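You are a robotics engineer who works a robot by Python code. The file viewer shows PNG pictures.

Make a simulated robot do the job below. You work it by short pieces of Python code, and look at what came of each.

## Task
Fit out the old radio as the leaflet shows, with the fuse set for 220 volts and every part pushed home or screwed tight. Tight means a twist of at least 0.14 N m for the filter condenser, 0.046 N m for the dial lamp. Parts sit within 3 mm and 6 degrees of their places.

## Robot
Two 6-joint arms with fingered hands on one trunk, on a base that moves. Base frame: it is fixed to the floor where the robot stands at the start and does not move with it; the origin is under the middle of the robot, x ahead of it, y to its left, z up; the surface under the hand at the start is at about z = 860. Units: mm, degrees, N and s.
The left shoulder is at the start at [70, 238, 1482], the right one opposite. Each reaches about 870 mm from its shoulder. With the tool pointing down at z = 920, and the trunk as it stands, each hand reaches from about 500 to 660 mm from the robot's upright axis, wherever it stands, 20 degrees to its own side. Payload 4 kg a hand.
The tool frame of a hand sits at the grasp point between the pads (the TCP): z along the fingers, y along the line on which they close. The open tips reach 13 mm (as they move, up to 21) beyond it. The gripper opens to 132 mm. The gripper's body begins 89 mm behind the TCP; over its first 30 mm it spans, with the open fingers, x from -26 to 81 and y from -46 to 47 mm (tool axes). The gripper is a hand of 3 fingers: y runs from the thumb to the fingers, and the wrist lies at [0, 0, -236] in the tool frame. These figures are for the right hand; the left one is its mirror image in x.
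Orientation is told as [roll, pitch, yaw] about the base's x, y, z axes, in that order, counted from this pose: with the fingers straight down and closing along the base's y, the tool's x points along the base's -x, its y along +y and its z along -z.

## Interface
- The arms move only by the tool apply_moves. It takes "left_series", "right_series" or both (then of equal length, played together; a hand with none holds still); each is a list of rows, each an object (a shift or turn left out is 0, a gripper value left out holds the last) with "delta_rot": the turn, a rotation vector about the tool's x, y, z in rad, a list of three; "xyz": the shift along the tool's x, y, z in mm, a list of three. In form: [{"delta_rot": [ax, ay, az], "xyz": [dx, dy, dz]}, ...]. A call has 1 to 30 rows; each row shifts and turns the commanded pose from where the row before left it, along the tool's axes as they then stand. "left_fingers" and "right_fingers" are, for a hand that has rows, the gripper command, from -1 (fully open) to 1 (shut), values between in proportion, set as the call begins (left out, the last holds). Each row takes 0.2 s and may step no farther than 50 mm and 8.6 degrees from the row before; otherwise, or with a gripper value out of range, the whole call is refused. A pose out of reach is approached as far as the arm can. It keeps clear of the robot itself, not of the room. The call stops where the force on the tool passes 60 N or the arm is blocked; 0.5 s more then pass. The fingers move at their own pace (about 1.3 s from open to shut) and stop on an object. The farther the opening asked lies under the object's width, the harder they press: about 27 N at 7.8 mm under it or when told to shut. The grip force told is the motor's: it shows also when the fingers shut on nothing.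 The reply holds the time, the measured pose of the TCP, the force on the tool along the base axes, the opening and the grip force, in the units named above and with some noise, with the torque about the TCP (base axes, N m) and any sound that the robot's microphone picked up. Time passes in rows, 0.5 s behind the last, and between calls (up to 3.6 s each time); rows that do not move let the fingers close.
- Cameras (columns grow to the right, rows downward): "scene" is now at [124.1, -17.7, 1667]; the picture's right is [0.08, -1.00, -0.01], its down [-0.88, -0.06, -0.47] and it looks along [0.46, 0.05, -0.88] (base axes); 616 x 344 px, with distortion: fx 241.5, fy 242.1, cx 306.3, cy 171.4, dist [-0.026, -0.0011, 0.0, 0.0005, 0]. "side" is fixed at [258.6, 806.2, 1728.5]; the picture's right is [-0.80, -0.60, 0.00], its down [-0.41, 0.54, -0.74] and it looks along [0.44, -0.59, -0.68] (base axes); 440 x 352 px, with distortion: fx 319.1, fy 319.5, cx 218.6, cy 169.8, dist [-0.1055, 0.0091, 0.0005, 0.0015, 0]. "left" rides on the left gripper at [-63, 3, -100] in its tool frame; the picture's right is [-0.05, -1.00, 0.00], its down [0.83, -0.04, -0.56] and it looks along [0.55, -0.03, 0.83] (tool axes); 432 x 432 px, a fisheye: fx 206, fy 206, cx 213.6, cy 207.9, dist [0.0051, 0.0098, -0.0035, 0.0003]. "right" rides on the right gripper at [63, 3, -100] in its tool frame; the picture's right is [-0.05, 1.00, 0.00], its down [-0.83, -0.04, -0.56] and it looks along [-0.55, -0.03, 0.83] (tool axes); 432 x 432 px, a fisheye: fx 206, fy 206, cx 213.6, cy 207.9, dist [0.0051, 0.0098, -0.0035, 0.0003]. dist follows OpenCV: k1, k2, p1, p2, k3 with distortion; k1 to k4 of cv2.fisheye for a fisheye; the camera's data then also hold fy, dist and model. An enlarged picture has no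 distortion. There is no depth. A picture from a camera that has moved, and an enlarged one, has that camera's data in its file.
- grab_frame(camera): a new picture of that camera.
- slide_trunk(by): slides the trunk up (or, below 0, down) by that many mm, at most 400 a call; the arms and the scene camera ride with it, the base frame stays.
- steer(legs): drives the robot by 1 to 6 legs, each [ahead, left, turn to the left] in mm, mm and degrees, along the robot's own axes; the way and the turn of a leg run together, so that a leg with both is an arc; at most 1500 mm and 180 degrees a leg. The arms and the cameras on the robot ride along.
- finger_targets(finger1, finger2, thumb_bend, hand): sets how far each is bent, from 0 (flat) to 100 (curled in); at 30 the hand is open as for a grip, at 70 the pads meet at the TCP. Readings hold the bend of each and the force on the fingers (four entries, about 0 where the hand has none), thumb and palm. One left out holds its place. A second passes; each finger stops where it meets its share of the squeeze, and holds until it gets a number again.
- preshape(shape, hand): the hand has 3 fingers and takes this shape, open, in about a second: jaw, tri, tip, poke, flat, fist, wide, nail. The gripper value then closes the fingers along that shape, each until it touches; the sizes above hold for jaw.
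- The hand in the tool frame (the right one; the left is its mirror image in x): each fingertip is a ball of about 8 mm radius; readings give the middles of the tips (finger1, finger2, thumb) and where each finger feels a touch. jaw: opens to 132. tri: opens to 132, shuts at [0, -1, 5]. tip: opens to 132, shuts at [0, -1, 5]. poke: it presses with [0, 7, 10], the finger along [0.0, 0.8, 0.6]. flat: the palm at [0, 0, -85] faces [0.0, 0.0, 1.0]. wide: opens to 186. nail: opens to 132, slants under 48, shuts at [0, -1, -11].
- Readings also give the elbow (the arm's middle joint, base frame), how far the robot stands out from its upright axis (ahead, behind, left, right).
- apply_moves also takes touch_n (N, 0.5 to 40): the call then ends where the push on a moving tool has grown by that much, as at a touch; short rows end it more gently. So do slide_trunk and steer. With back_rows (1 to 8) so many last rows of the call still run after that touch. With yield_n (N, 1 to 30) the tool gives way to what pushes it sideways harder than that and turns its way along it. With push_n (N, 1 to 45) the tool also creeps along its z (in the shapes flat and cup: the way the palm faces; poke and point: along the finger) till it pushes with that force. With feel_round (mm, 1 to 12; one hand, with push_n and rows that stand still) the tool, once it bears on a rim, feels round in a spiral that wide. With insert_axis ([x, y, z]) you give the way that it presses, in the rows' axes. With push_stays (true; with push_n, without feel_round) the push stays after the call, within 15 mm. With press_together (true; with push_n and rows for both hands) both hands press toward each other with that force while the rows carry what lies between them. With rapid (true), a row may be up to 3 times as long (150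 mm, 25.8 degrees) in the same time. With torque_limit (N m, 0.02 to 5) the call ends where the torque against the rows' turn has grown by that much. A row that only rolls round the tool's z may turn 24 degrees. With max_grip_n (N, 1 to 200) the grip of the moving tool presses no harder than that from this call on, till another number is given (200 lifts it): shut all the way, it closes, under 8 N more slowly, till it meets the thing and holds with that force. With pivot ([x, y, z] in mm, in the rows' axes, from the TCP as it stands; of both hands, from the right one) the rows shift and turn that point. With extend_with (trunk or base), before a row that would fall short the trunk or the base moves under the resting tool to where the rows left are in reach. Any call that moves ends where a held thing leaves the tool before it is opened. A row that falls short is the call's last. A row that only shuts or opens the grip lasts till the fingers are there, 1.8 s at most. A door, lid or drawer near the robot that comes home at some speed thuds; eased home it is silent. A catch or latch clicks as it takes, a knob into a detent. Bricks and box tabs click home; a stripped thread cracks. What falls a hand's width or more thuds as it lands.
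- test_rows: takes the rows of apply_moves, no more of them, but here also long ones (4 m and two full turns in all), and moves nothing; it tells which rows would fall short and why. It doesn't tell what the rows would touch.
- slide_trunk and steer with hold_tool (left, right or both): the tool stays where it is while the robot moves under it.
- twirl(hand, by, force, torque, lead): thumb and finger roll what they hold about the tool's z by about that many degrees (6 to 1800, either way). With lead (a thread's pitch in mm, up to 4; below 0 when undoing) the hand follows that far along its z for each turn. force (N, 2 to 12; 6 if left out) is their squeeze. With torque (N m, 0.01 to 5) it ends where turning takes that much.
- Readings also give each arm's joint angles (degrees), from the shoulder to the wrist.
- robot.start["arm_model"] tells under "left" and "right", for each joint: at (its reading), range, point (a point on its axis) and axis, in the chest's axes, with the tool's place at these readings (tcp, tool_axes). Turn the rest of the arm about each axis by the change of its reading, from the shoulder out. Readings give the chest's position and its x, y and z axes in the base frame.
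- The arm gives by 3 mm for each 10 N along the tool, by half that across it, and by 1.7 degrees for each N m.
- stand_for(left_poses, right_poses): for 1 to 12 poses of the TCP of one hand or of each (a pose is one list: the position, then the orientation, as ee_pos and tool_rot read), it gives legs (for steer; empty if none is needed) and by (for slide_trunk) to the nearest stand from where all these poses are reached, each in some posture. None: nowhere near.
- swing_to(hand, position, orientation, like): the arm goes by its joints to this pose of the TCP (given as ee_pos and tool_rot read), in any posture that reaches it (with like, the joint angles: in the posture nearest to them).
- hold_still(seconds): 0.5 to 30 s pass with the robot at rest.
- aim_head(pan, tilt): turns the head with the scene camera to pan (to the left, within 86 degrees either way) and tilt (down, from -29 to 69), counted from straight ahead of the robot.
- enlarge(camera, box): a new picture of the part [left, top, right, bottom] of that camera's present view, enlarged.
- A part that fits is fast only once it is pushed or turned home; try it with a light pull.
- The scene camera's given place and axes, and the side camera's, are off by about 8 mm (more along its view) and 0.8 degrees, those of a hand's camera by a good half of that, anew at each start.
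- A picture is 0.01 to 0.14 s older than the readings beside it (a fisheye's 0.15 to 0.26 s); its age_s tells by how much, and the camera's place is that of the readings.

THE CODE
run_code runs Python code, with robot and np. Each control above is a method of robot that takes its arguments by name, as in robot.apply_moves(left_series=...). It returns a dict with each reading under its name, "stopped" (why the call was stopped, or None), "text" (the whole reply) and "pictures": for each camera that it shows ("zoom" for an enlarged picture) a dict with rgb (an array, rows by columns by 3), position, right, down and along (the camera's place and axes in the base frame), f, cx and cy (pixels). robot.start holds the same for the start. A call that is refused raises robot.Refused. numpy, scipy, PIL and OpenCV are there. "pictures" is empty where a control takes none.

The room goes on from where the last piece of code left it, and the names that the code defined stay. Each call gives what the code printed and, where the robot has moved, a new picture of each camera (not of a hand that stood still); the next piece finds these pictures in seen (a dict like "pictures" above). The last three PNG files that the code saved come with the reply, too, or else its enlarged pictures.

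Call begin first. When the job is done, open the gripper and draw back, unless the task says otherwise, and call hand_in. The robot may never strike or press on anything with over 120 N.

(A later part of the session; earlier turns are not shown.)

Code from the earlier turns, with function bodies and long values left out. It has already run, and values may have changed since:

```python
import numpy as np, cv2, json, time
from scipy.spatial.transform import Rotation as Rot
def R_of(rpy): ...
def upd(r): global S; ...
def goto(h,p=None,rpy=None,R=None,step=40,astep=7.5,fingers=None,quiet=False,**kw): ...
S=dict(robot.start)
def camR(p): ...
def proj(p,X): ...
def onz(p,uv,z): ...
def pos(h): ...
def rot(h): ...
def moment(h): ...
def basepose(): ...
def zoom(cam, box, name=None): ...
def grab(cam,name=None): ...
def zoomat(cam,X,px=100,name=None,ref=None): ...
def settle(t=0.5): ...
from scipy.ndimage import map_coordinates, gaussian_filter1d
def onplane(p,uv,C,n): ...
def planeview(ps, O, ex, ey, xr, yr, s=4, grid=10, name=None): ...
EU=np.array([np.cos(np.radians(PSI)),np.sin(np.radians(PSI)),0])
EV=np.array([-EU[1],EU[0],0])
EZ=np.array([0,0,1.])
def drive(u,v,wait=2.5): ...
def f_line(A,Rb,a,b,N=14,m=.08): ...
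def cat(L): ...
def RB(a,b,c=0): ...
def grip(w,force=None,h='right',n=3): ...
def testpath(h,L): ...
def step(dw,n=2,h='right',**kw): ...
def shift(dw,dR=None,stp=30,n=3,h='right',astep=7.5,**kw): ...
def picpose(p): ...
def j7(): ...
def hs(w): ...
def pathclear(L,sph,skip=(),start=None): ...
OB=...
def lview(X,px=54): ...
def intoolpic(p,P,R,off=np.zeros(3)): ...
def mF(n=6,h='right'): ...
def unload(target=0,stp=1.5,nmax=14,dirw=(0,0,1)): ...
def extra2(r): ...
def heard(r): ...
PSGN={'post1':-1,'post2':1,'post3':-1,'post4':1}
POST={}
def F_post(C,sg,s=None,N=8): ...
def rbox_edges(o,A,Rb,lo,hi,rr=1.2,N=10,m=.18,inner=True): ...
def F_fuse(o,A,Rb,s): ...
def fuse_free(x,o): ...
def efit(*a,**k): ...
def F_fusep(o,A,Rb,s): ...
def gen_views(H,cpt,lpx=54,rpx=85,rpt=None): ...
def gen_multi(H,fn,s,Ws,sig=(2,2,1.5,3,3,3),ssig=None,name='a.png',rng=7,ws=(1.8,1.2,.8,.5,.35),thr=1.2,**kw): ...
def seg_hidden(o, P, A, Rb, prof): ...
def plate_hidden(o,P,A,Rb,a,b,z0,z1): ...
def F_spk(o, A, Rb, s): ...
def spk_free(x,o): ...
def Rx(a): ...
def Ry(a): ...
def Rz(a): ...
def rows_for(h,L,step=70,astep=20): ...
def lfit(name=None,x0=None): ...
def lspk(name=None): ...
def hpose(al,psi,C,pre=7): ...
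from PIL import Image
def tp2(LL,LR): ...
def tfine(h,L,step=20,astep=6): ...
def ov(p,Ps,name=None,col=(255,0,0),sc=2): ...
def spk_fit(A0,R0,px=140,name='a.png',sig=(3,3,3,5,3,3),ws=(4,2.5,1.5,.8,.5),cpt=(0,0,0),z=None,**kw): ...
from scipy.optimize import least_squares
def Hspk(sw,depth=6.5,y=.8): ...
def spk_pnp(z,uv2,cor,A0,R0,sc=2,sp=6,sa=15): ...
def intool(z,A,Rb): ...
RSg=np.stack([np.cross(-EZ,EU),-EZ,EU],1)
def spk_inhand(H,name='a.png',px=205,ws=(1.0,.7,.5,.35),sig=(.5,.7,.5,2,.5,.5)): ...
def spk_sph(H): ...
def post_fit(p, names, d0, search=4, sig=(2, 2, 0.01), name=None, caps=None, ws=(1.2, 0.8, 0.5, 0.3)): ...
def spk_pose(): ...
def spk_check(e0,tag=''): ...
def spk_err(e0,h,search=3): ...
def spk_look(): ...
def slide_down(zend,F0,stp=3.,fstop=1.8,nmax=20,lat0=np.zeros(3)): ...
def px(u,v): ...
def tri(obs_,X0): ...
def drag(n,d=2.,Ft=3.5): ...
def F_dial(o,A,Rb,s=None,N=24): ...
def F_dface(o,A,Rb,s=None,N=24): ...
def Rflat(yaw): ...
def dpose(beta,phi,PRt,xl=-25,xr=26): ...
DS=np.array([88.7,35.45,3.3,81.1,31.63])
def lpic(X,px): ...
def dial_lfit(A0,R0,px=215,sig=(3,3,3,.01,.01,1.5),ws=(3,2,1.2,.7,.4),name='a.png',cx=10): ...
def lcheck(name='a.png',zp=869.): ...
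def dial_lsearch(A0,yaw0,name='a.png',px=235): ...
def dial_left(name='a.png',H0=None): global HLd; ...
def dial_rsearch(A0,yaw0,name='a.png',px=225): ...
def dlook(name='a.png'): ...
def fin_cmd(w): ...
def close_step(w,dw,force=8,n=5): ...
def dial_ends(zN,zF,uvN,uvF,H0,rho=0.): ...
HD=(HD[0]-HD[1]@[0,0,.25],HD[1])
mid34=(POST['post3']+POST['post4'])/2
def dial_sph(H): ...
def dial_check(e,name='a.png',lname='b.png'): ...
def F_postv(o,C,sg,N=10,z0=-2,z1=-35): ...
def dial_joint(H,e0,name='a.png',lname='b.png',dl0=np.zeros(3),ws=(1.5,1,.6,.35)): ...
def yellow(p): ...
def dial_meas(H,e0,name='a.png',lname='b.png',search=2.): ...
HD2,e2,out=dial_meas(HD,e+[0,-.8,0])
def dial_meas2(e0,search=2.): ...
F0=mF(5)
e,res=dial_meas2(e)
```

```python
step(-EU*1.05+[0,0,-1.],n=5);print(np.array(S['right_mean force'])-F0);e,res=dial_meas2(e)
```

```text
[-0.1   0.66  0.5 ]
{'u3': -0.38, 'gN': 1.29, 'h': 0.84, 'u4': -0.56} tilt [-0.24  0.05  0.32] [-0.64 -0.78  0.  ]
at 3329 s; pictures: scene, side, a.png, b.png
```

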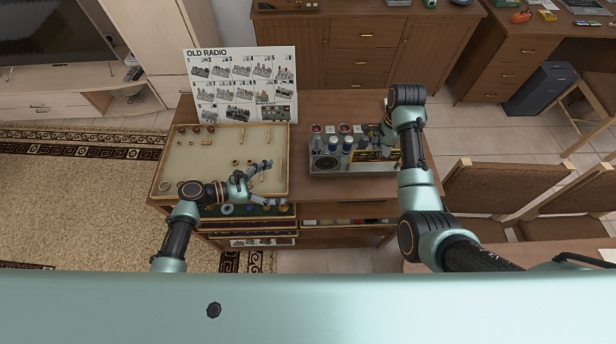

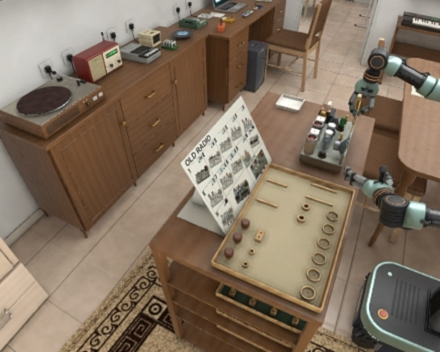

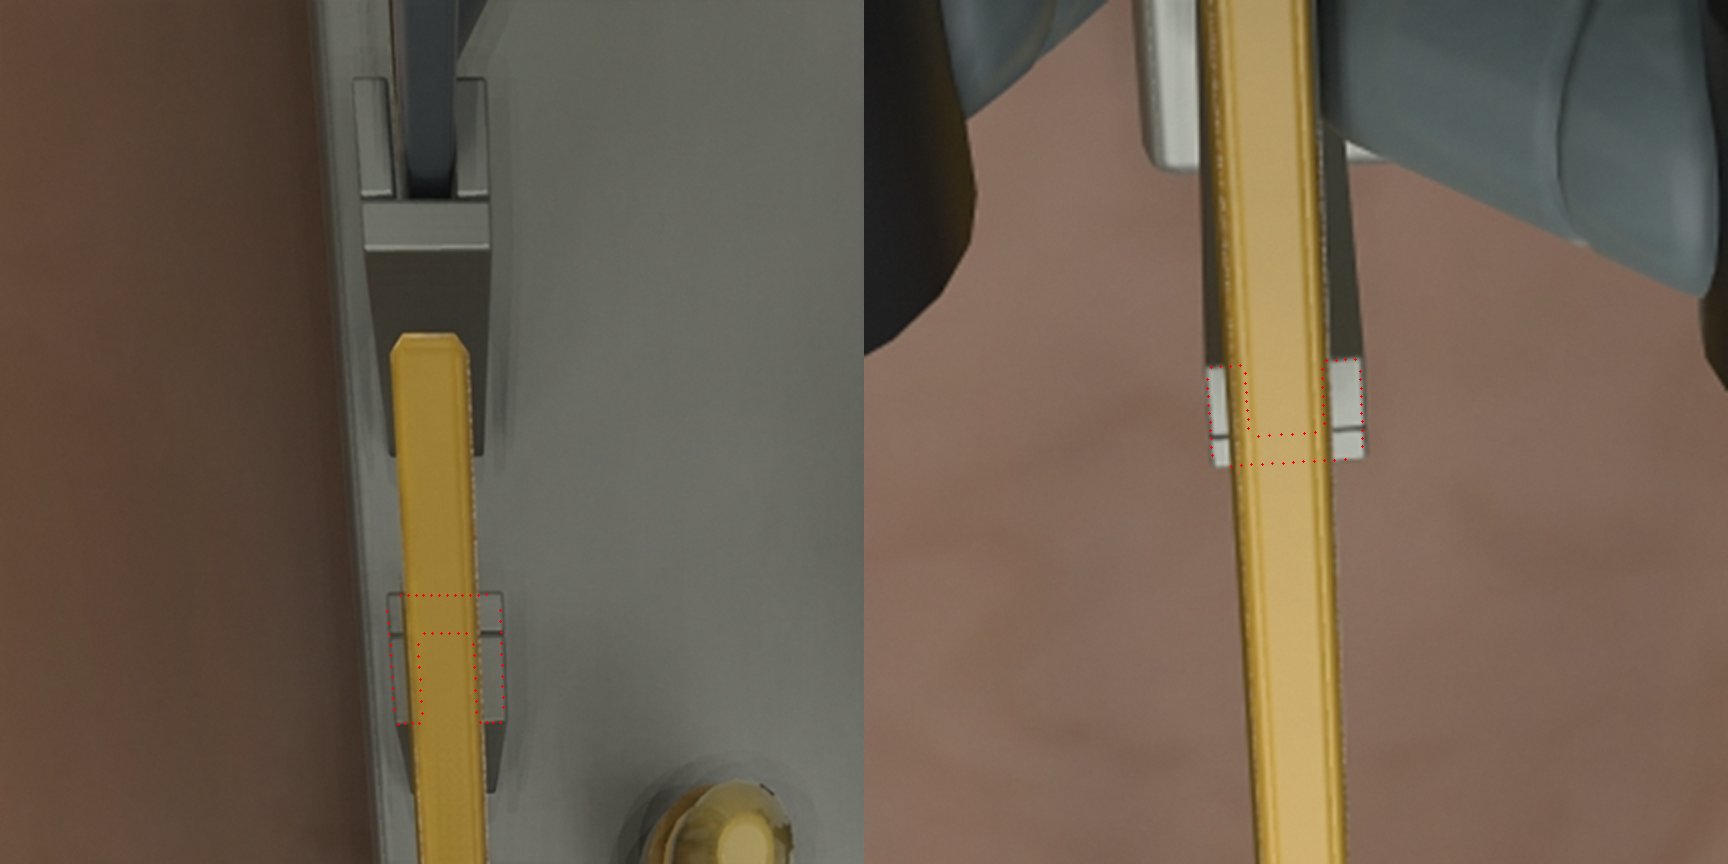

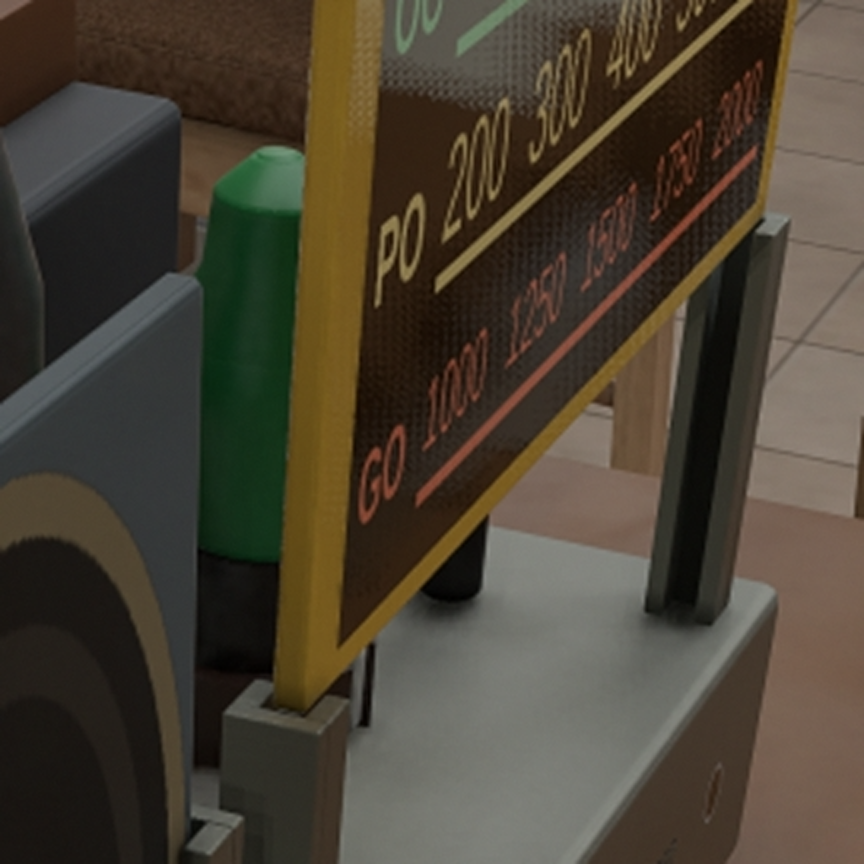

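```python
step(EU*.35+EV*.75+[0,0,.3],n=5);print(np.array(S['right_mean force'])-F0)
for i in range(5):
    r=step(np.array([0,0,-1.0]),n=5);F=np.array(S['right_mean force'])-F0;print(pos('right').round(1),F.round(1),moment('right'));extra2(r)
    if F[2]>.9: break
e,res=dial_meas2(e)
```

```text
[-0.47  0.32  0.27]
[ 400.8 -473.7 1021.3] [-0.2  0.2  0.3] [ 0.01 -0.    0.  ]
[ 398.8 -473.6 1020.4] [-0.3 -0.2  0.4] [-0.01  0.    0.  ]
[ 398.8 -473.3 1018.3] [-0.3 -0.3  0.1] [-0.04 -0.01 -0.03]
[ 399.1 -473.8 1018. ] [-0.5 -0.4  0.3] [-0.01  0.    0.02]
[ 399.2 -473.7 1017. ] [-0.4  0.3  0.1] [ 0.02 -0.    0.  ]
{'u3': 0.42, 'gN': 0.69, 'h': -3.15, 'u4': 0.22} tilt [-0.25  0.11  0.36] [-1.24  0.07  0.  ]
at 3337 s; pictures: scene, right, side, a.png, b.png
```

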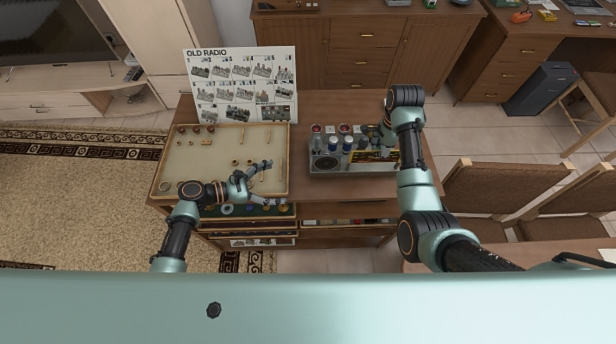

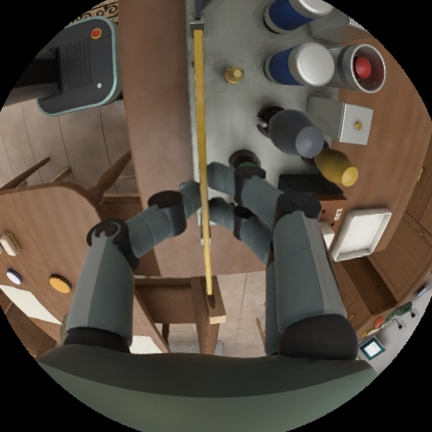

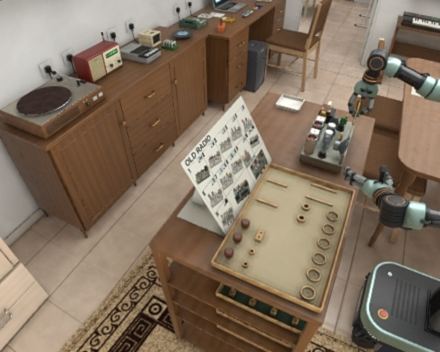

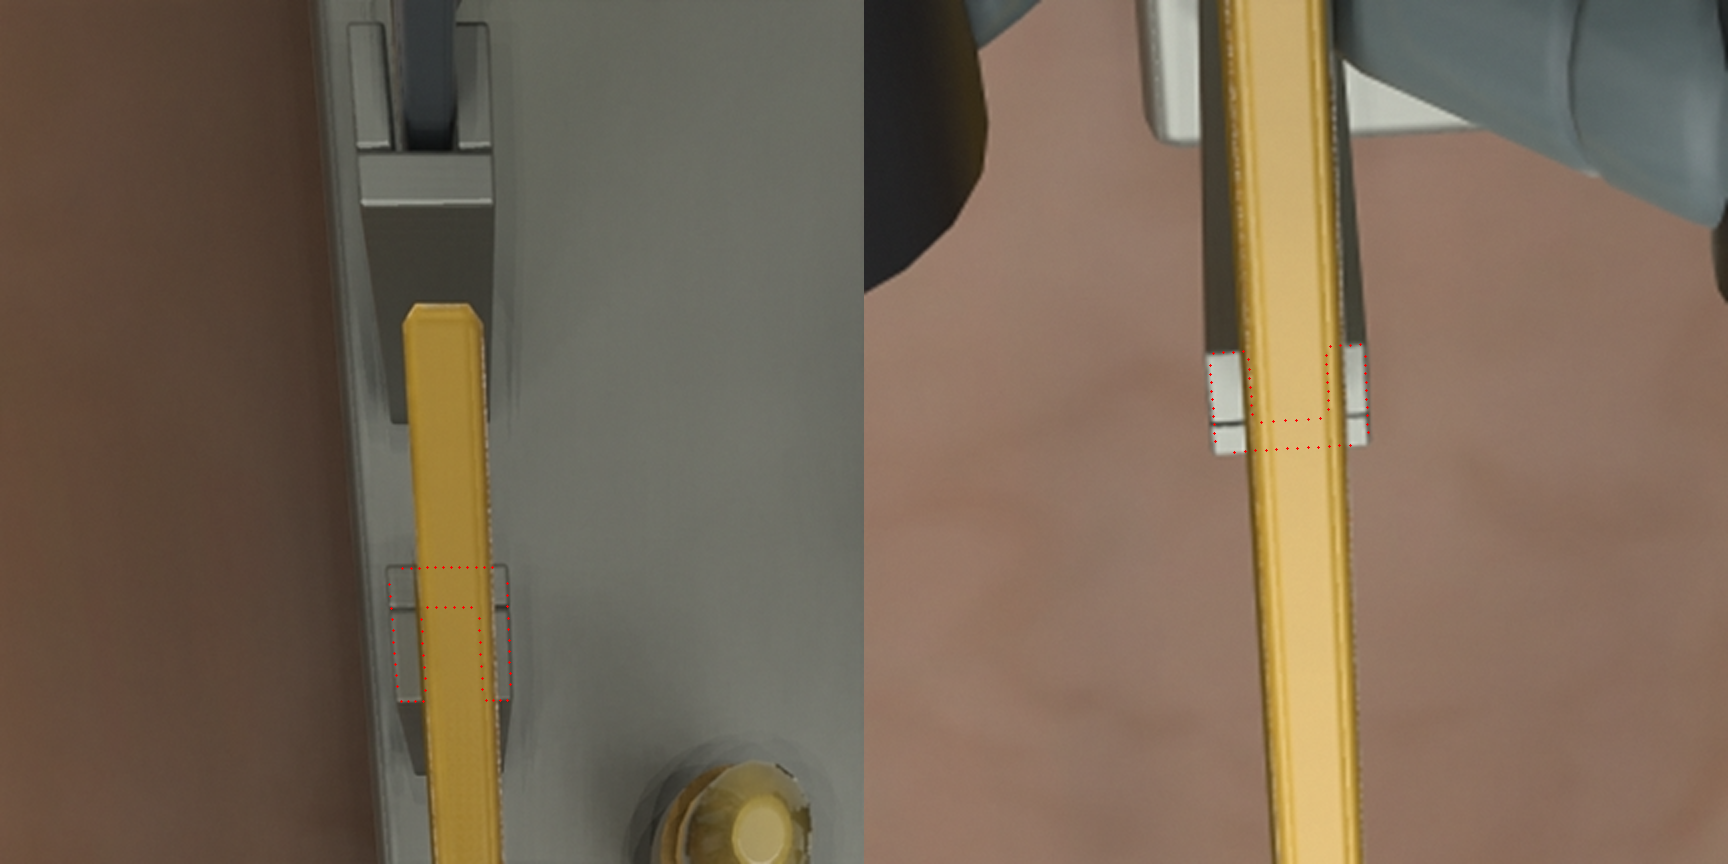

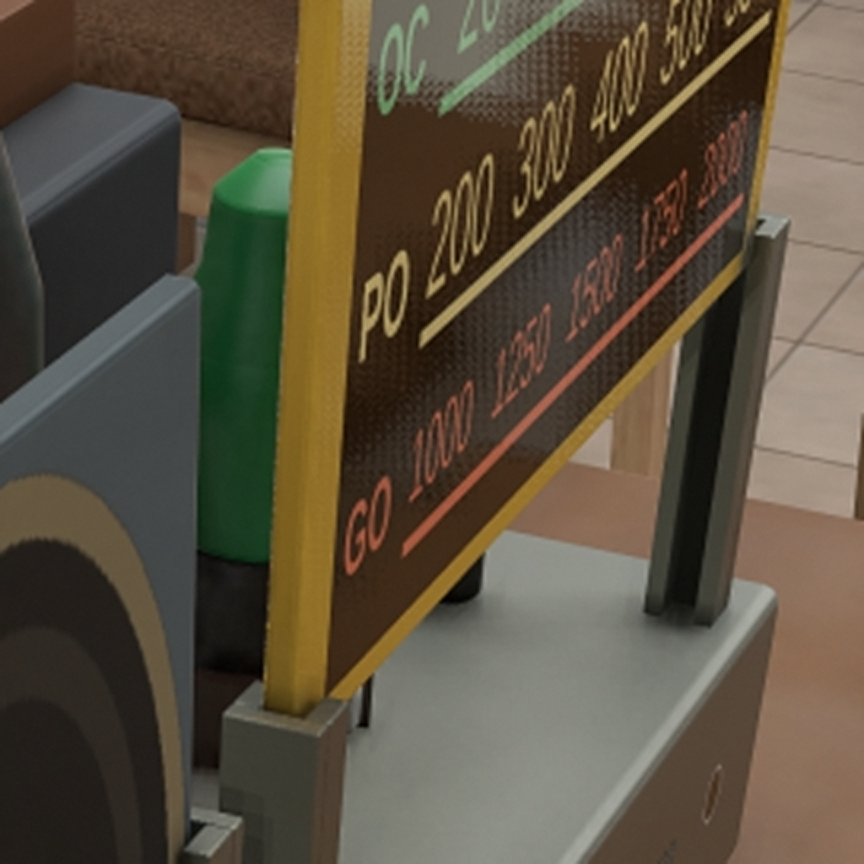

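```python
F0=F0+[-.2,0,.2]
shift(-EU*.2,stp=1,n=2)
F=slide_down(976,F0,fstop=1.5)
if F is None:
    for i in range(10):
        r=step(np.array([0,0,-1.2]),n=4);F=np.array(S['right_mean force'])-F0;print(pos('right').round(1),F.round(1),S['right_width'],S['right_finger forces'][:5]);extra2(r)
        if F[2]>8 or 'heard' in r['text']: break
ov(lview(mid34+[0,20,-18],50),[],'a.png');
```

```text
[ 400.1 -473.4 1013.5] [-0.1  0.   0.1] 0.3
[ 399.  -472.3 1011. ] [-0.1  0.  -0.4] 0.3
[ 400.  -474.  1008.9] [-0.3 -0.2 -0.1] 0.3
[ 400.5 -472.4 1007.1] [ 0.2 -0.3 -0.1] 0.3
[ 401.7 -473.4 1002.5] [-0.3  0.1 -0. ] 0.3
[ 398.9 -473.6  998.9] [ 0.1 -0.   0. ] 0.3
[ 400.6 -473.   996.2] [ 0.1 -0.3  0.2] 0.3
[ 400.6 -473.5  992.9] [-0.2 -0.1  0.3] 0.3
[ 399.8 -474.4  990.5] [0.3 0.1 0. ] 0.3
[ 398.9 -473.4  986.5] [ 0.2 -1.   0.1] 0.3
[ 399.1 -473.6  983. ] [0.2 0.2 0. ] 0.3
[ 398.9 -472.7  981. ] [0.1 0.3 0.2] 0.3
[ 398.8 -474.2  979.4] [0.1 0.4 0.1] 0.3
[ 399.5 -472.9  975.4] [-0.2  0.  -0. ] 0.3
[ 398.2 -473.5  973.2] [ 0.   0.3 -0.3] 0.3 [9.2, 9.8, 0.0, 0.0, 19.0]
[ 399.6 -473.7  972. ] [-0.2  1.4  0.3] 0.3 [9.5, 9.6, 0.0, 0.0, 19.0]
[ 399.9 -473.6  971.5] [-0.1 -0.1  1.9] 0.3 [9.4, 9.7, 0.1, 0.0, 19.4]
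[ 399.8 -474.8  971.6] [ 0.5 -1.5  4.7] 0.3 [9.8, 10.0, 0.0, 0.1, 19.7]
[ 399.7 -474.8  971.4] [ 0.5 -1.7  6.6] 0.3 [10.1, 10.1, 0.0, 0.0, 20.0]
[ 399.7 -474.9  971.3] [ 0.3 -0.5  8.2] 0.3 [10.3, 10.2, 0.1, 0.0, 20.3]
at 3360 s; pictures: scene, right, side, a.png
```

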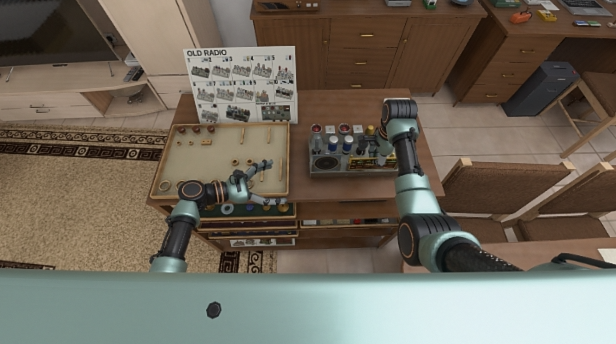

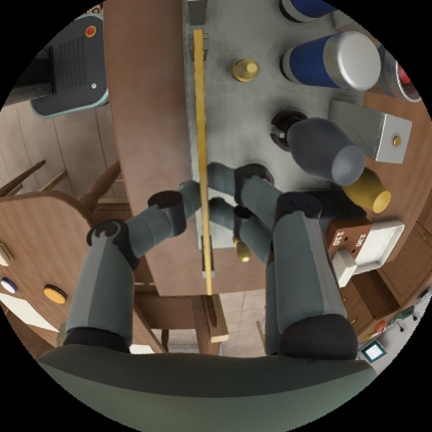

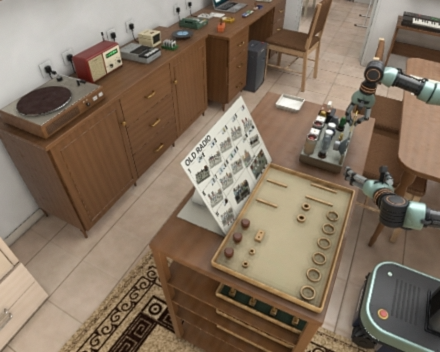

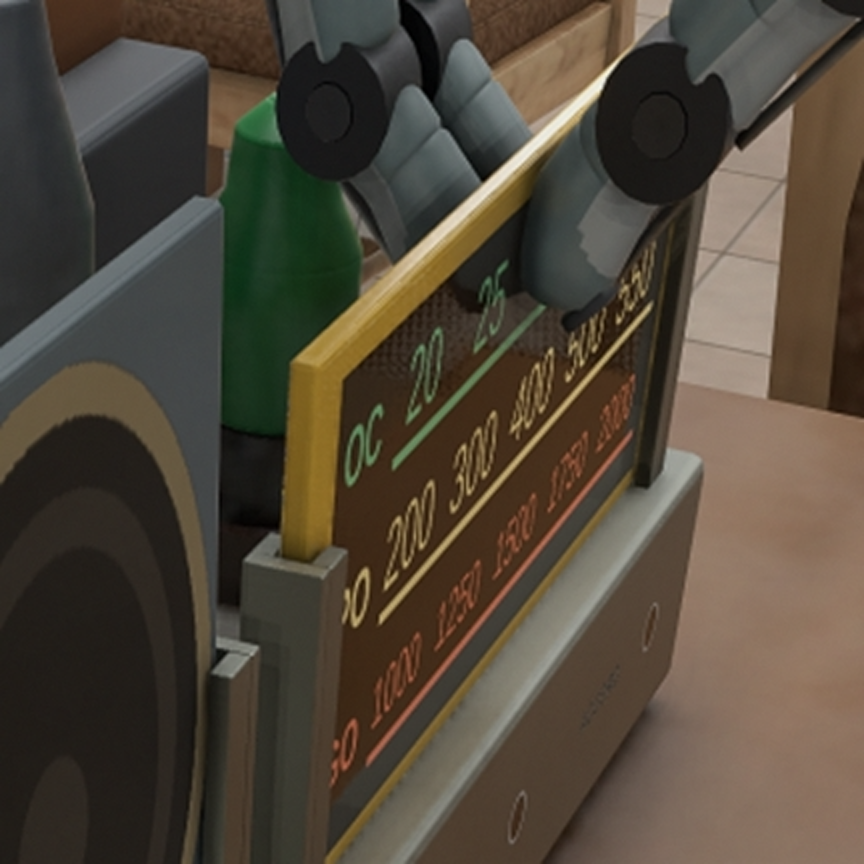

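```python
unload(0.5)
r=grip(13,None,n=8);extra2(r);print(S['right_width'],mF(4),S['right_finger forces'])
r=shift(np.array([0,0,24.]),stp=4,n=3);print(mF(3));extra2(r)
r=shift(np.array([-30,0,30.]),stp=10,n=3);extra2(r)
OB['dial']=('box',400.6,-474.5,2.5,89,1.52,905,976.2);OB.pop('t_dial',None)
ov(lview(mid34+[0,60,-10],90),[],'a.png')
ov(zoomat('scene',np.array([440,-415,940.]),110),[],'b.png');
```

```text
unload [ 399.4 -474.9  971.5] [0.5 0.2 3.7]
 unload [ 399.8 -474.5  971.8] [-0.1 -0.4  0.1]
12.0 [ 0.    0.07 -0.05] [0.1, 0.0, 0.0, 0.0, 0.1, 0.1]
[0.09 0.12 0.28]
at 3371 s; pictures: scene, right, side, a.png, b.png
```

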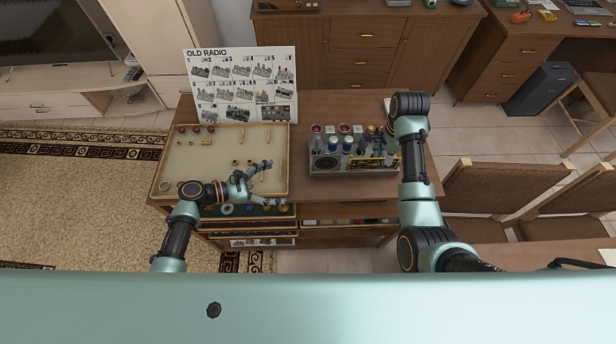

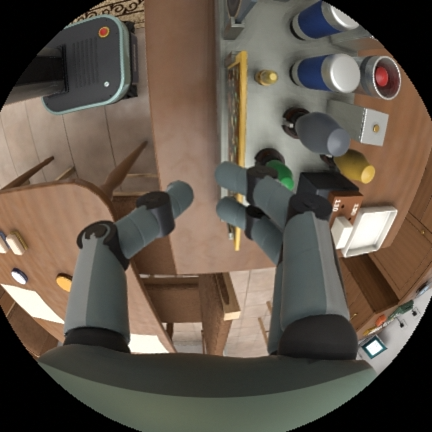

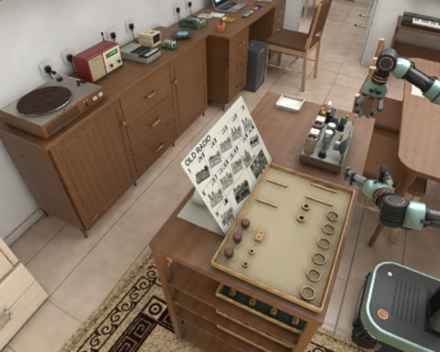

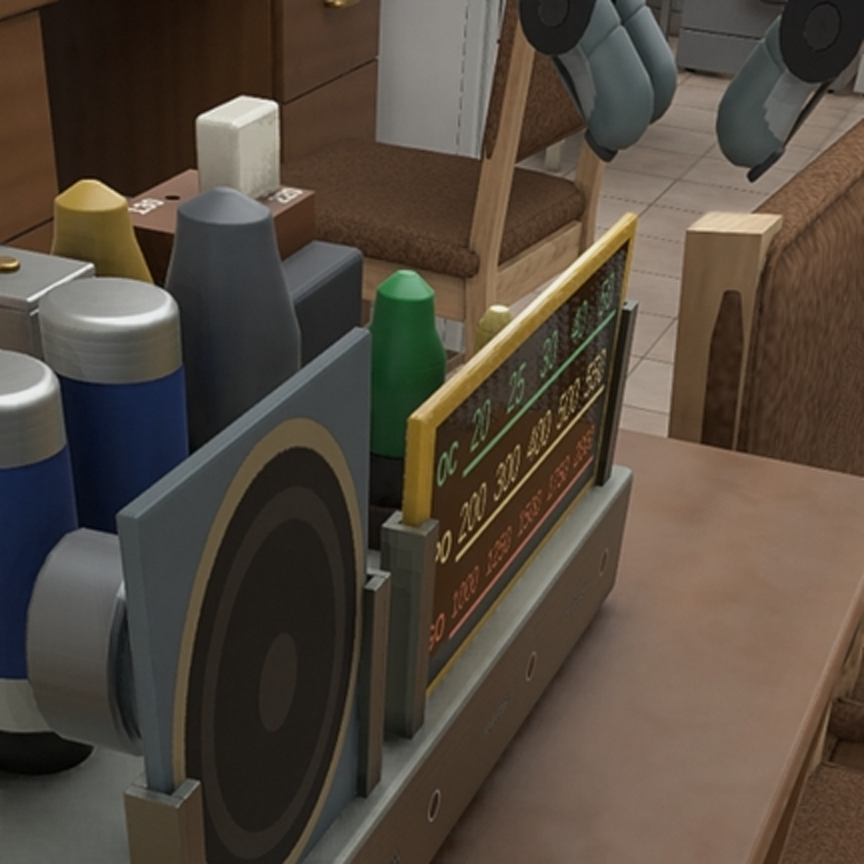

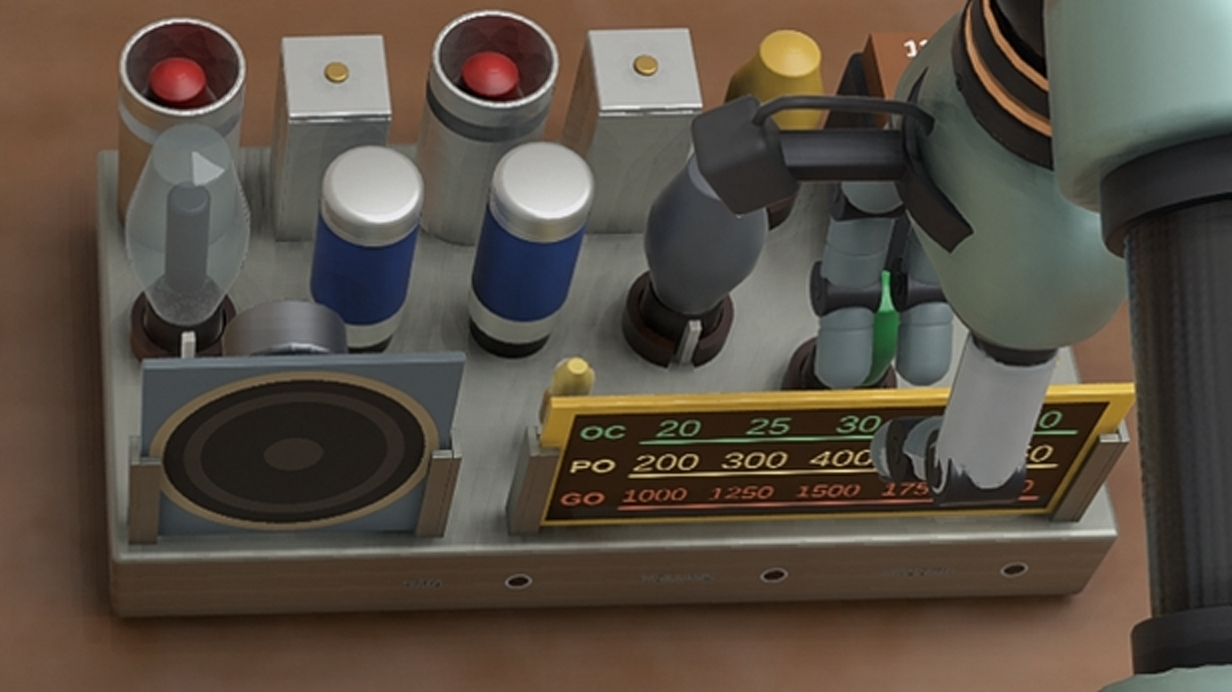

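```python
def Rins(pitch=12,roll=5):
    return Rz(1.52)@Rx(roll)@Ry(-(90-pitch))@R_of([0,0,-180])
print(Rins().round(2))
b=basepose();B=np.array([b[0],b[1],0.]);print(b,pos('right'),j7())
for pitch in (12,):
    for dv in (0,):
        L=[(np.array([350,-474,1020.]),R_of([0,0,-178])),(np.array([340,-474,960.]),Ry(-40)@R_of([0,0,-178])),(np.array([330,-474,895.]),Rins(pitch)),(np.array([385,-474,884.]),Rins(pitch))]
        print(pitch,testpath('right',L))
print(robot.stand_for(right_poses=[list(robot.start['right_ee_pos'])+list(robot.start['right_tool_rot'])]) if False else '')
print(S['right_joint angles'],S['stands out'])
```

```text
[[ 0.21  0.03  0.98]
 [-0.08 -1.    0.04]
 [ 0.97 -0.09 -0.21]]
[-173.14 -227.39   -0.3 ] [ 368.14 -474.61 1025.4 ] -3.3
12 right hand would fall short: row 9, 10 (row 9: the arm can't take that pose from this posture; short by 21.0 mm and 12.0 degrees; another posture of the arm reaches the last pose; with extend_with the robot looks for a place from which the rows are in reach)

[21.0, -1.0, 0.0, 88.7, -1.3, -106.0, -3.3] [594.0, 268.0, 351.0, 313.0]
at 3371 s; pictures: scene, side
```

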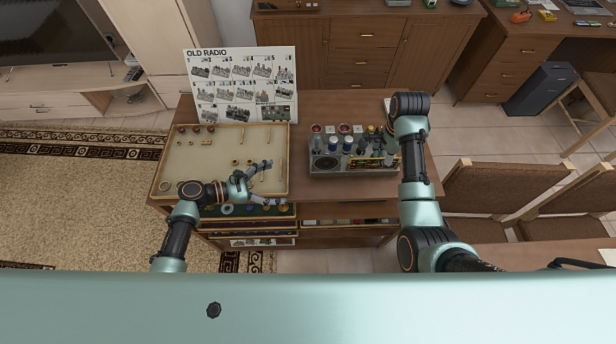

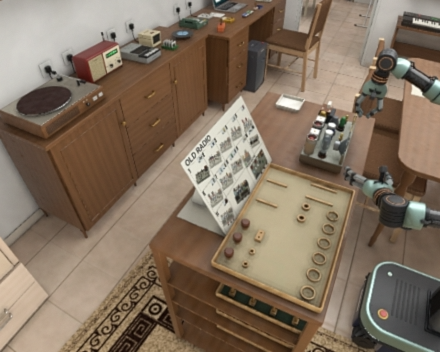

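```python
AM=robot.start['arm_model']['right'];print(AM if len(str(AM))<2500 else str(AM)[:2500])
print(S['chest position'],S['chest axes'],S['robot x, y, heading'],S['trunk travel left (down, up)'])
```

```text
{'at': [37.05, -9.71, 0.0, 73.01, -9.07, -110.12, -87.37], 'range': [[-66.0, 170.0], [-23.0, 147.0], [0.0, 0.0], [2.0, 144.0], [-164.0, 164.0], [-115.0, 115.0], [-172.0, 172.0]], 'point': [[65.3, -147.3, 0.5], [65.3, -217.0, 1.5], [122.7, -201.9, -74.2], [280.3, -166.3, -232.7], [384.9, -156.4, -225.4], [585.6, -144.8, -150.6], [586.0, -146.3, -205.6]], 'axis': [[0.0, -0.9999, 0.0139], [-0.7962, -0.0084, -0.605], [0.0, 0.0, 0.0], [0.102, -0.9875, -0.1205], [0.9357, 0.0541, 0.3486], [0.0475, -0.9985, 0.0275], [0.0063, -0.0272, -0.9996]], 'slides': [False, False, False, False, False, False, False], 'tcp': [587.1, -151.2, -386.8], 'tool_axes': [[-1.0, -0.0017, -0.0063], [-0.0015, 0.9996, -0.0272], [0.0063, -0.0272, -0.9996]]}
[-127.3, -269.1, 1475.8] [[0.9895, 0.1447, -0.0039], [-0.1446, 0.9894, 0.0127], [0.0057, -0.012, 0.9999]] [-138.5, -250.0, 8.0] [-919.0, 21.0]
at 3371 s; pictures: none, as the robot has not moved
```

```python
def fk(q,h='right'):
    m=robot.start['arm_model'][h];T=np.eye(4);pts=[]
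    for qi,q0,pt,ax in zip(q,m['at'],m['point'],m['axis']):
        pts.append(T[:3,:3]@pt+T[:3,3])
        if np.linalg.norm(ax)<.5: continue
        Rr=Rot.from_rotvec(np.radians(qi-q0)*np.array(ax)/np.linalg.norm(ax)).as_matrix();Ti=np.eye(4);Ti[:3,:3]=Rr;Ti[:3,3]=np.array(pt)-Rr@pt;T=T@Ti
    return T[:3,:3]@m['tcp']+T[:3,3],T[:3,:3]@np.array(m['tool_axes']).T,pts
p_,R_,_=fk(S['right_joint angles']);CHO=pos('right')-B-p_;print('chest rel',CHO,(R_.T@rot('right')).round(2))
def ik(prel,R,zc,q0=(10,0,0,90,0,-60,90),h='right'):
    def res(x):
        q=[x[0],x[1],0,x[2],x[3],x[4],x[5]];p,Rr,_=fk(q,h);return np.r_[p+[CHO[0],CHO[1],zc]-prel,Rot.from_matrix(Rr@R.T).as_rotvec()*200]
    s=least_squares(res,np.array(q0,float)[[0,1,3,4,5,6]]);x=s.x;q=[x[0],x[1],0,x[2],x[3],x[4],x[5]];return np.round(q),round(np.abs(s.fun).max(),1),(fk(q,h)[2][3]+[CHO[0],CHO[1],zc]).round()
for zc in(1200,1150,1100):
    for u in(540,580,640):
        for v in(-270,):
            print(zc,u,v,*ik(np.array([u,v,885.]),Rins(),zc))
print('pick')
Rpk=Ry(-12)@R_of([0,0,0])
for zc in(1400,1300,1250,1200,1150):
    for z in (897,950): print(zc,z,*ik(np.array([630,-260,z]),Rpk,zc,q0=(30,0,0,70,0,-100,-90)))
```

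```text
chest rel [   9.36  -28.97 1468.61] [[ 1.   -0.    0.03]
 [ 0.    1.   -0.01]
 [-0.03  0.01  1.  ]]
1200 540 -270 [-20.  10.   0. 123.   3. -24. 103.] 0.0 [  -4. -306.  895.]
1200 580 -270 [-13.   9.   0. 117.   6. -26.  99.] 0.0 [  36. -298.  886.]
1200 640 -270 [ -2.   7.   0. 106.   9. -27.  94.] 0.0 [  96. -288.  883.]
1150 540 -270 [-18.  13.   0. 130.   2. -34. 106.] 0.0 [   7. -322.  846.]
1150 580 -270 [-10.  11.   0. 124.   5. -35. 102.] 0.0 [  49. -310.  837.]
1150 640 -270 [  0.   8.   0. 113.   8. -35.  97.] 0.0 [ 108. -295.  835.]
1100 540 -270 [-14.  17.   0. 137.   3. -44. 110.] 0.0 [  30. -342.  798.]
1100 580 -270 [ -6.  13.   0. 130.   6. -45. 105.] 0.0 [  70. -323.  789.]
1100 640 -270 [  4.   9.   0. 119.   8. -45.  99.] 0.0 [ 128. -303.  789.]
pick
1400 897 [ 31.   1.   0.  62.   2. -81. -91.] 0.0 [ 264. -256. 1142.]
1400 950 [ 31.   1.   0.  71.   2. -90. -90.] 0.0 [ 266. -257. 1143.]
1300 897 [ 33.   2.   0.  77.   2. -98. -90.] 0.0 [ 274. -258. 1049.]
1300 950 [  36.    2.    0.   82.    2. -106.  -90.] 0.0 [ 288. -259. 1061.]
1250 897 [  36.    2.    0.   81.    2. -105.  -90.] 0.0 [ 287. -259. 1010.]
1250 950 [  40.    2.    0.   84.    3. -113.  -90.] 0.0 [ 304. -260. 1026.]
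1200 897 [  40.    2.    0.   84.    3. -112.  -90.] 0.0 [ 303. -260.  975.]
1200 950 [  45.    2.    0.   86.    3. -119.  -90.] 0.0 [ 323. -261.  997.]
1150 897 [  45.    2.    0.   86.    3. -119.  -90.] 0.0 [ 322. -261.  946.]
1150 950 [  51.    2.    0.   86.    3. -125.  -90.] 0.0 [ 342. -261.  973.]
at 3371 s; pictures: none, as the robot has not moved
```

```python
RLo=Rz(18)@Rx(-85)@R_of([0,0,-90])
print(testpath('left',[(B+[535,75,955],RLo)]))
L=[(B+[530,-250,1020],R_of([0,0,-178.5])),(B+[530,-250,960],Rins(45,0))]
t_=testpath('right',L);print(t_,pathclear(L,hs(13)))
drive(-215,-225);b=basepose();B=np.array([b[0],b[1],0.])
L=[(B+[530,-250,1020],R_of([0,0,-178.5])),(B+[530,-250,960],Rins(45,0))]
t_=testpath('right',L);c=pathclear(L,hs(13));print(t_,c);assert 'every' in t_ and c[0][1]>15
for p_,R_ in L: goto('right',p_,R=R_)
t_=testpath('left',[(B+[535,75,955],RLo)]);assert 'every' in t_
goto('left',B+[535,75,955],R=RLo)
print(S['right_joint angles'],S['left_joint angles'])
r=upd(robot.slide_trunk(by=-150,hold_tool='both'));print(r['stopped']);settle(.5)
print(pos('right'),pos('left'),S['right_joint angles'],S['left_joint angles'],S['chest position'])
```

```text
every row is in reach
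every row is in reach [('dial', 20.6), ('chassis', 47.8), ('v_green', 56.8)]
base [-212.01 -226.47    0.  ]
every row is in reach [('dial', 59.4), ('chassis', 75.2), ('table', 77.0)]
right t 3377.7 pos [ 317.4 -475.8 1020.7] rot [   0.1    0.1 -178.6] F [ 0.3 -0.3 -0.3] M [ 0.01 -0.02 -0.01] w 12.0 g 0.0 stop None
right t 3379.3 pos [ 317.  -477.4  958.3] rot [  -0.2   45.  -178.5] F [-0.5 -0.   0.2] M [ 0.03  0.03 -0.01] w 12.0 g 0.1 stop None
left t 3381.2 pos [ 321.9 -151.   955. ] rot [  0.5 -84.7 -72.2] F [ 0.1 -0.3 -0.1] M [0.   0.03 0.01] w 119.7 g 0.1 stop None
[-10.1, 0.7, 0.0, 101.1, 1.2, -45.9, 88.3] [30.3, 6.6, 0.0, 15.1, 101.2, -80.3, -44.0]
None
[ 317.39 -477.52  958.3 ] [ 322.26 -151.1   955.9 ] [-10.1, 0.7, 0.0, 101.3, 1.2, -46.1, 88.3] [32.2, 6.6, 0.0, 11.3, 101.2, -80.6, -45.9] [-170.5, -274.1, 1474.7]
at 3384 s; pictures: scene, right, left, side
```

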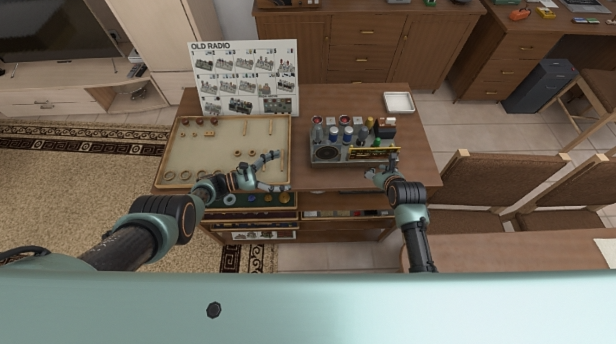

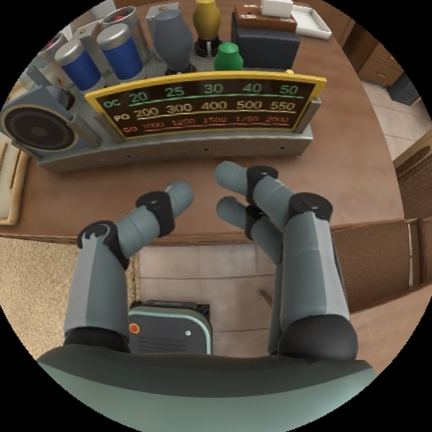

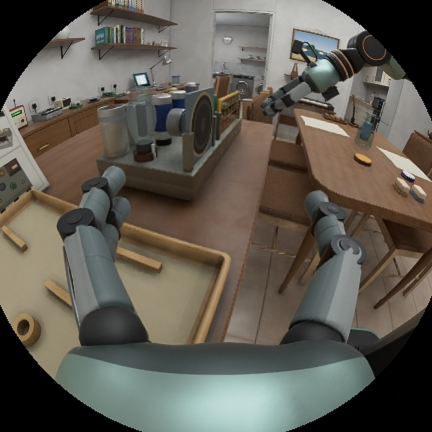

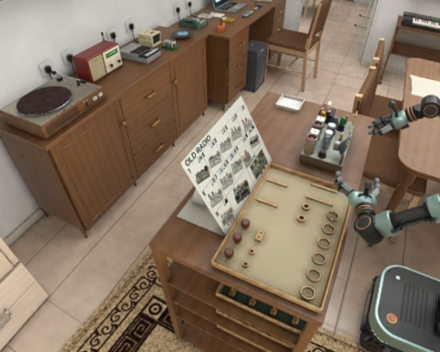

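```python
print(r['text'][-700:])
sc=grab('scene');sd=grab('side');lf=grab('left')
ov(zoom('scene',[330,170,616,344]),[],'a.png',sc=1)
ov(zoom('side',[300,30,440,260]),[],'b.png',sc=1)
for zt in(720,750,780): print(zt,onz(sc,np.array([402,250.]),zt),onz(sc,np.array([410,243.]),zt),onz(sd,np.array([399,165.]),zt),onz(sd,np.array([407,60.]),zt))
```

```text
: [-0.2, 45.0, -170.2]
right_force: [0.1, 0.4, -0.1]
right_moment: [0.01, 0.03, 0.05]
right_width: 12.0
right_gripper_force: 0.0
right_shape: tip
right_bend: [66.0, 66.0, 67.0]
right_finger forces: [0.1, 0.0, 0.0, 0.1, 0.0, 0.0]
right_fingertips: [[11.6, 13.5, 5.2], [-12.2, 14.2, 5.0], [-0.4, -15.3, 4.7]]
right_joint angles: [-10.1, 0.7, 0.0, 101.3, 1.2, -46.1, 88.3]
right_elbow: [-101.1, -489.6, 1152.5]
trunk travel left (down, up): [-919.0, 21.0]
robot x, y, heading: [-177.1, -254.7, 8.3]
stands out: [612.0, 266.0, 348.0, 313.0]
chest position: [-170.5, -274.1, 1474.7]
chest axes: [[0.9889, 0.1488, -0.0029], [-0.1487, 0.9888, 0.0137], [0.0049, -0.0131, 0.9999]]
head pan, tilt: [-0.1, 60.1]
720 [ 107.84 -597.25  720.  ] [ 133.82 -632.9   720.  ] [ 135.46 -656.1   720.  ] [  184.52 -2085.09   720.  ]
750 [ 101.66 -586.14  750.  ] [ 126.8  -620.64  750.  ] [ 142.51 -613.96  750.  ] [  190.1  -2000.44   750.  ]
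780 [  95.47 -575.02  780.  ] [ 119.79 -608.39  780.  ] [ 149.55 -571.82  780.  ] [  195.69 -1915.79   780.  ]
at 3384 s; pictures: a.png, b.png
```

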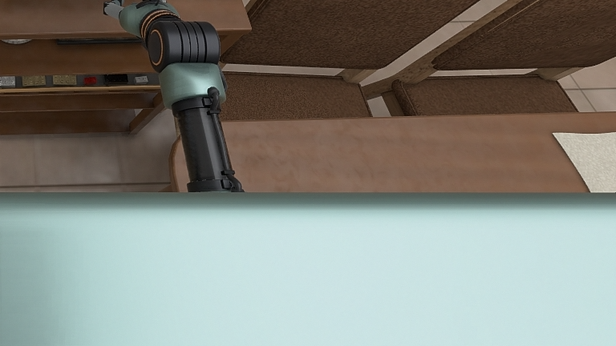

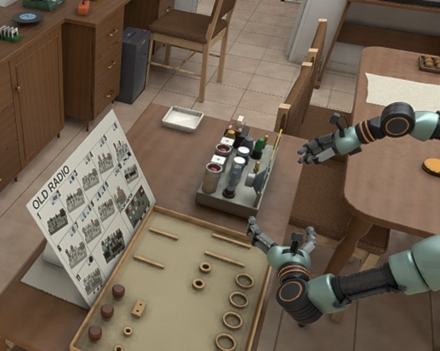

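```python
print(r['text'][:900]);print([k for k in r.keys()])
```

```text
t: 3383.4
left_ee_pos: [340.7, -103.0, 955.9]
left_tool_rot: [0.4, -84.7, -63.8]
left_force: [-0.2, 0.7, 0.1]
left_moment: [0.03, -0.03, 0.01]
left_width: 119.7
left_gripper_force: 0.1
left_shape: jaw
left_bend: [34.0, 34.0, 34.0]
left_finger forces: [0.1, 0.0, 0.1, 0.0, 0.0, 0.0]
left_fingertips: [[-11.7, 68.2, 5.1], [11.7, 68.2, 4.7], [-0.4, -68.7, 4.7]]
left_joint angles: [32.2, 6.6, 0.0, 11.3, 101.2, -80.6, -45.9]
left_elbow: [42.9, 55.4, 1222.5]
left hand out of reach, approached as far as the arm can: row 1
right_ee_pos: [383.0, -426.7, 958.3]
right_tool_rot: [-0.2, 45.0, -170.2]
right_force: [0.1, 0.4, -0.1]
right_moment: [0.01, 0.03, 0.05]
right_width: 12.0
right_gripper_force: 0.0
right_shape: tip
right_bend: [66.0, 66.0, 67.0]
right_finger forces: [0.1, 0.0, 0.0, 0.1, 0.0, 0.0]
right_fingertips: [[11.6, 13.5, 5.2], [-12.2, 14.2, 5.0], [-0.4, -15.3, 4.7]]
right_joint angles: [-1
['stopped', 'text', 't', 'left_ee_pos', 'left_tool_rot', 'left_force', 'left_moment', 'left_width', 'left_gripper_force', 'left_shape', 'left_bend', 'left_finger forces', 'left_fingertips', 'left_joint angles', 'left_elbow', 'left hand out of reach, approached as far as the arm can', 'right_ee_pos', 'right_tool_rot', 'right_force', 'right_moment', 'right_width', 'right_gripper_force', 'right_shape', 'right_bend', 'right_finger forces', 'right_fingertips', 'right_joint angles', 'right_elbow', 'trunk travel left (down, up)', 'robot x, y, heading', 'stands out', 'chest position', 'chest axes', 'head pan, tilt', 'pictures']
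at 3384 s; pictures: none, as the robot has not moved
```

```python
goto('left',B+[505,100,1000],R=RLo);print(S['left_joint angles'])
r=upd(robot.slide_trunk(by=-150,hold_tool='both'));print(r['stopped'],[l for l in r['text'].split('\n') if 'reach' in l or 'short' in l]);settle(.5)
print(pos('right'),pos('left'),S['right_joint angles'],S['left_joint angles'],S['chest position'])
```

```text
left t 3385.8 pos [ 294.3 -125.7  998.6] rot [ -1.5 -84.9 -70.7] F [ 0.   0.  -0.1] M [ 0.04  0.   -0.01] w 119.7 g 0.1 stop None
[11.3, 10.7, 0.0, 53.7, 102.1, -78.5, -23.8]
None []
[ 318.67 -477.1   959.7 ] [ 294.9 -126.7  998.6] [-5.4, 1.4, 0.0, 124.5, 1.5, -74.0, 89.3] [3.2, 16.6, 0.0, 91.2, 100.7, -72.4, 6.2] [-171.8, -272.1, 1324.7]
at 3389 s; pictures: scene, left, side
```

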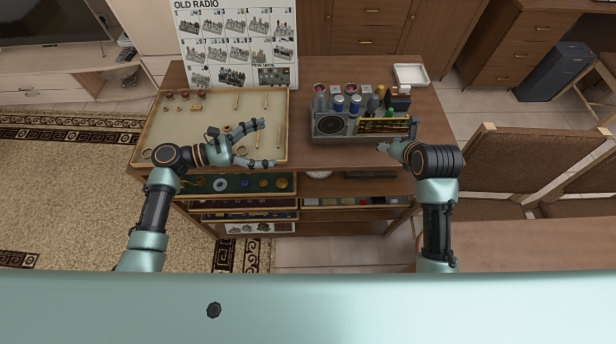

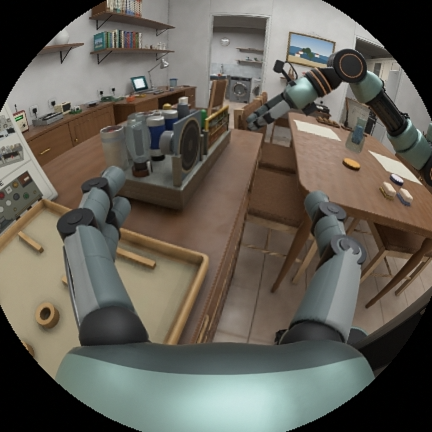

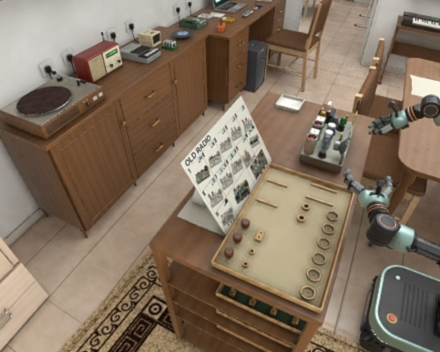

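```python
L=[(np.array([322,-475,935.]),Rins(27,0))];t_=testpath('right',L);print(t_);assert 'every' in t_
goto('right',L[0][0],R=L[0][1])
r=upd(robot.slide_trunk(by=-130,hold_tool='both'));print(r['stopped'],[l for l in r['text'].split('\n') if 'reach' in l or 'short' in l]);settle(.5)
print(pos('right'),S['right_joint angles'],S['left_joint angles'],S['chest position'],S['right_elbow'])
grip(60,None,n=3)
L=[(np.array([335,-473,902.]),Rins(12,0))];t_=testpath('right',L+[(np.array([385,-473,884.]),Rins(12,0))]);print(t_,pathclear(L,hs(60)));assert 'every' in t_
goto('right',L[0][0],R=L[0][1],step=15,astep=4);settle(.6);print(S['right_joint angles'],S['right_elbow'])
KH=[np.array([387.8,-386.7,883.5]),np.array([390.1,-472.8,883.5]),np.array([392.2,-553.8,883.5])]
zs=[zoomat('right',X,45) for X in KH]
Image.fromarray(np.hstack([z['rgb'] for z in zs])).save('a.png')
planeview([grab('right')],KH[1]*[1,1,0],-EV,-EZ,(-240,120),(-990,-850),s=4,name='b.png');
```

```text
every row is in reach
right t 3390.2 pos [ 321.4 -474.2  934.3] rot [  -0.1   63.1 -178.5] F [0.3 0.5 0.1] M [ 0.    0.02 -0.01] w 12.0 g 0.2 stop None
None []
[ 321.77 -473.81  933.5 ] [-8.5, 1.6, 0.0, 136.2, 1.5, -64.5, 89.6] [7.2, 23.5, 0.0, 108.9, 100.2, -68.6, 28.7] [-171.7, -270.3, 1198.8] [-89.5, -491.2, 875.5]
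every row is in reach [('table', 18.2), ('chassis', 38.7), ('dial', 45.8)]
right t 3395.7 pos [ 333.3 -474.3  904.4] rot [   0.    78.  -178.3] F [ 0.1  0.1 -0.4] M [ 0.01 -0.01  0.02] w 59.0 g 0.0 stop None
[-17.1, 1.9, 0.0, 125.9, 1.9, -30.8, 89.2] [-138.0, -501.2, 880.2]
at 3396 s; pictures: scene, right, side, a.png, b.png
```

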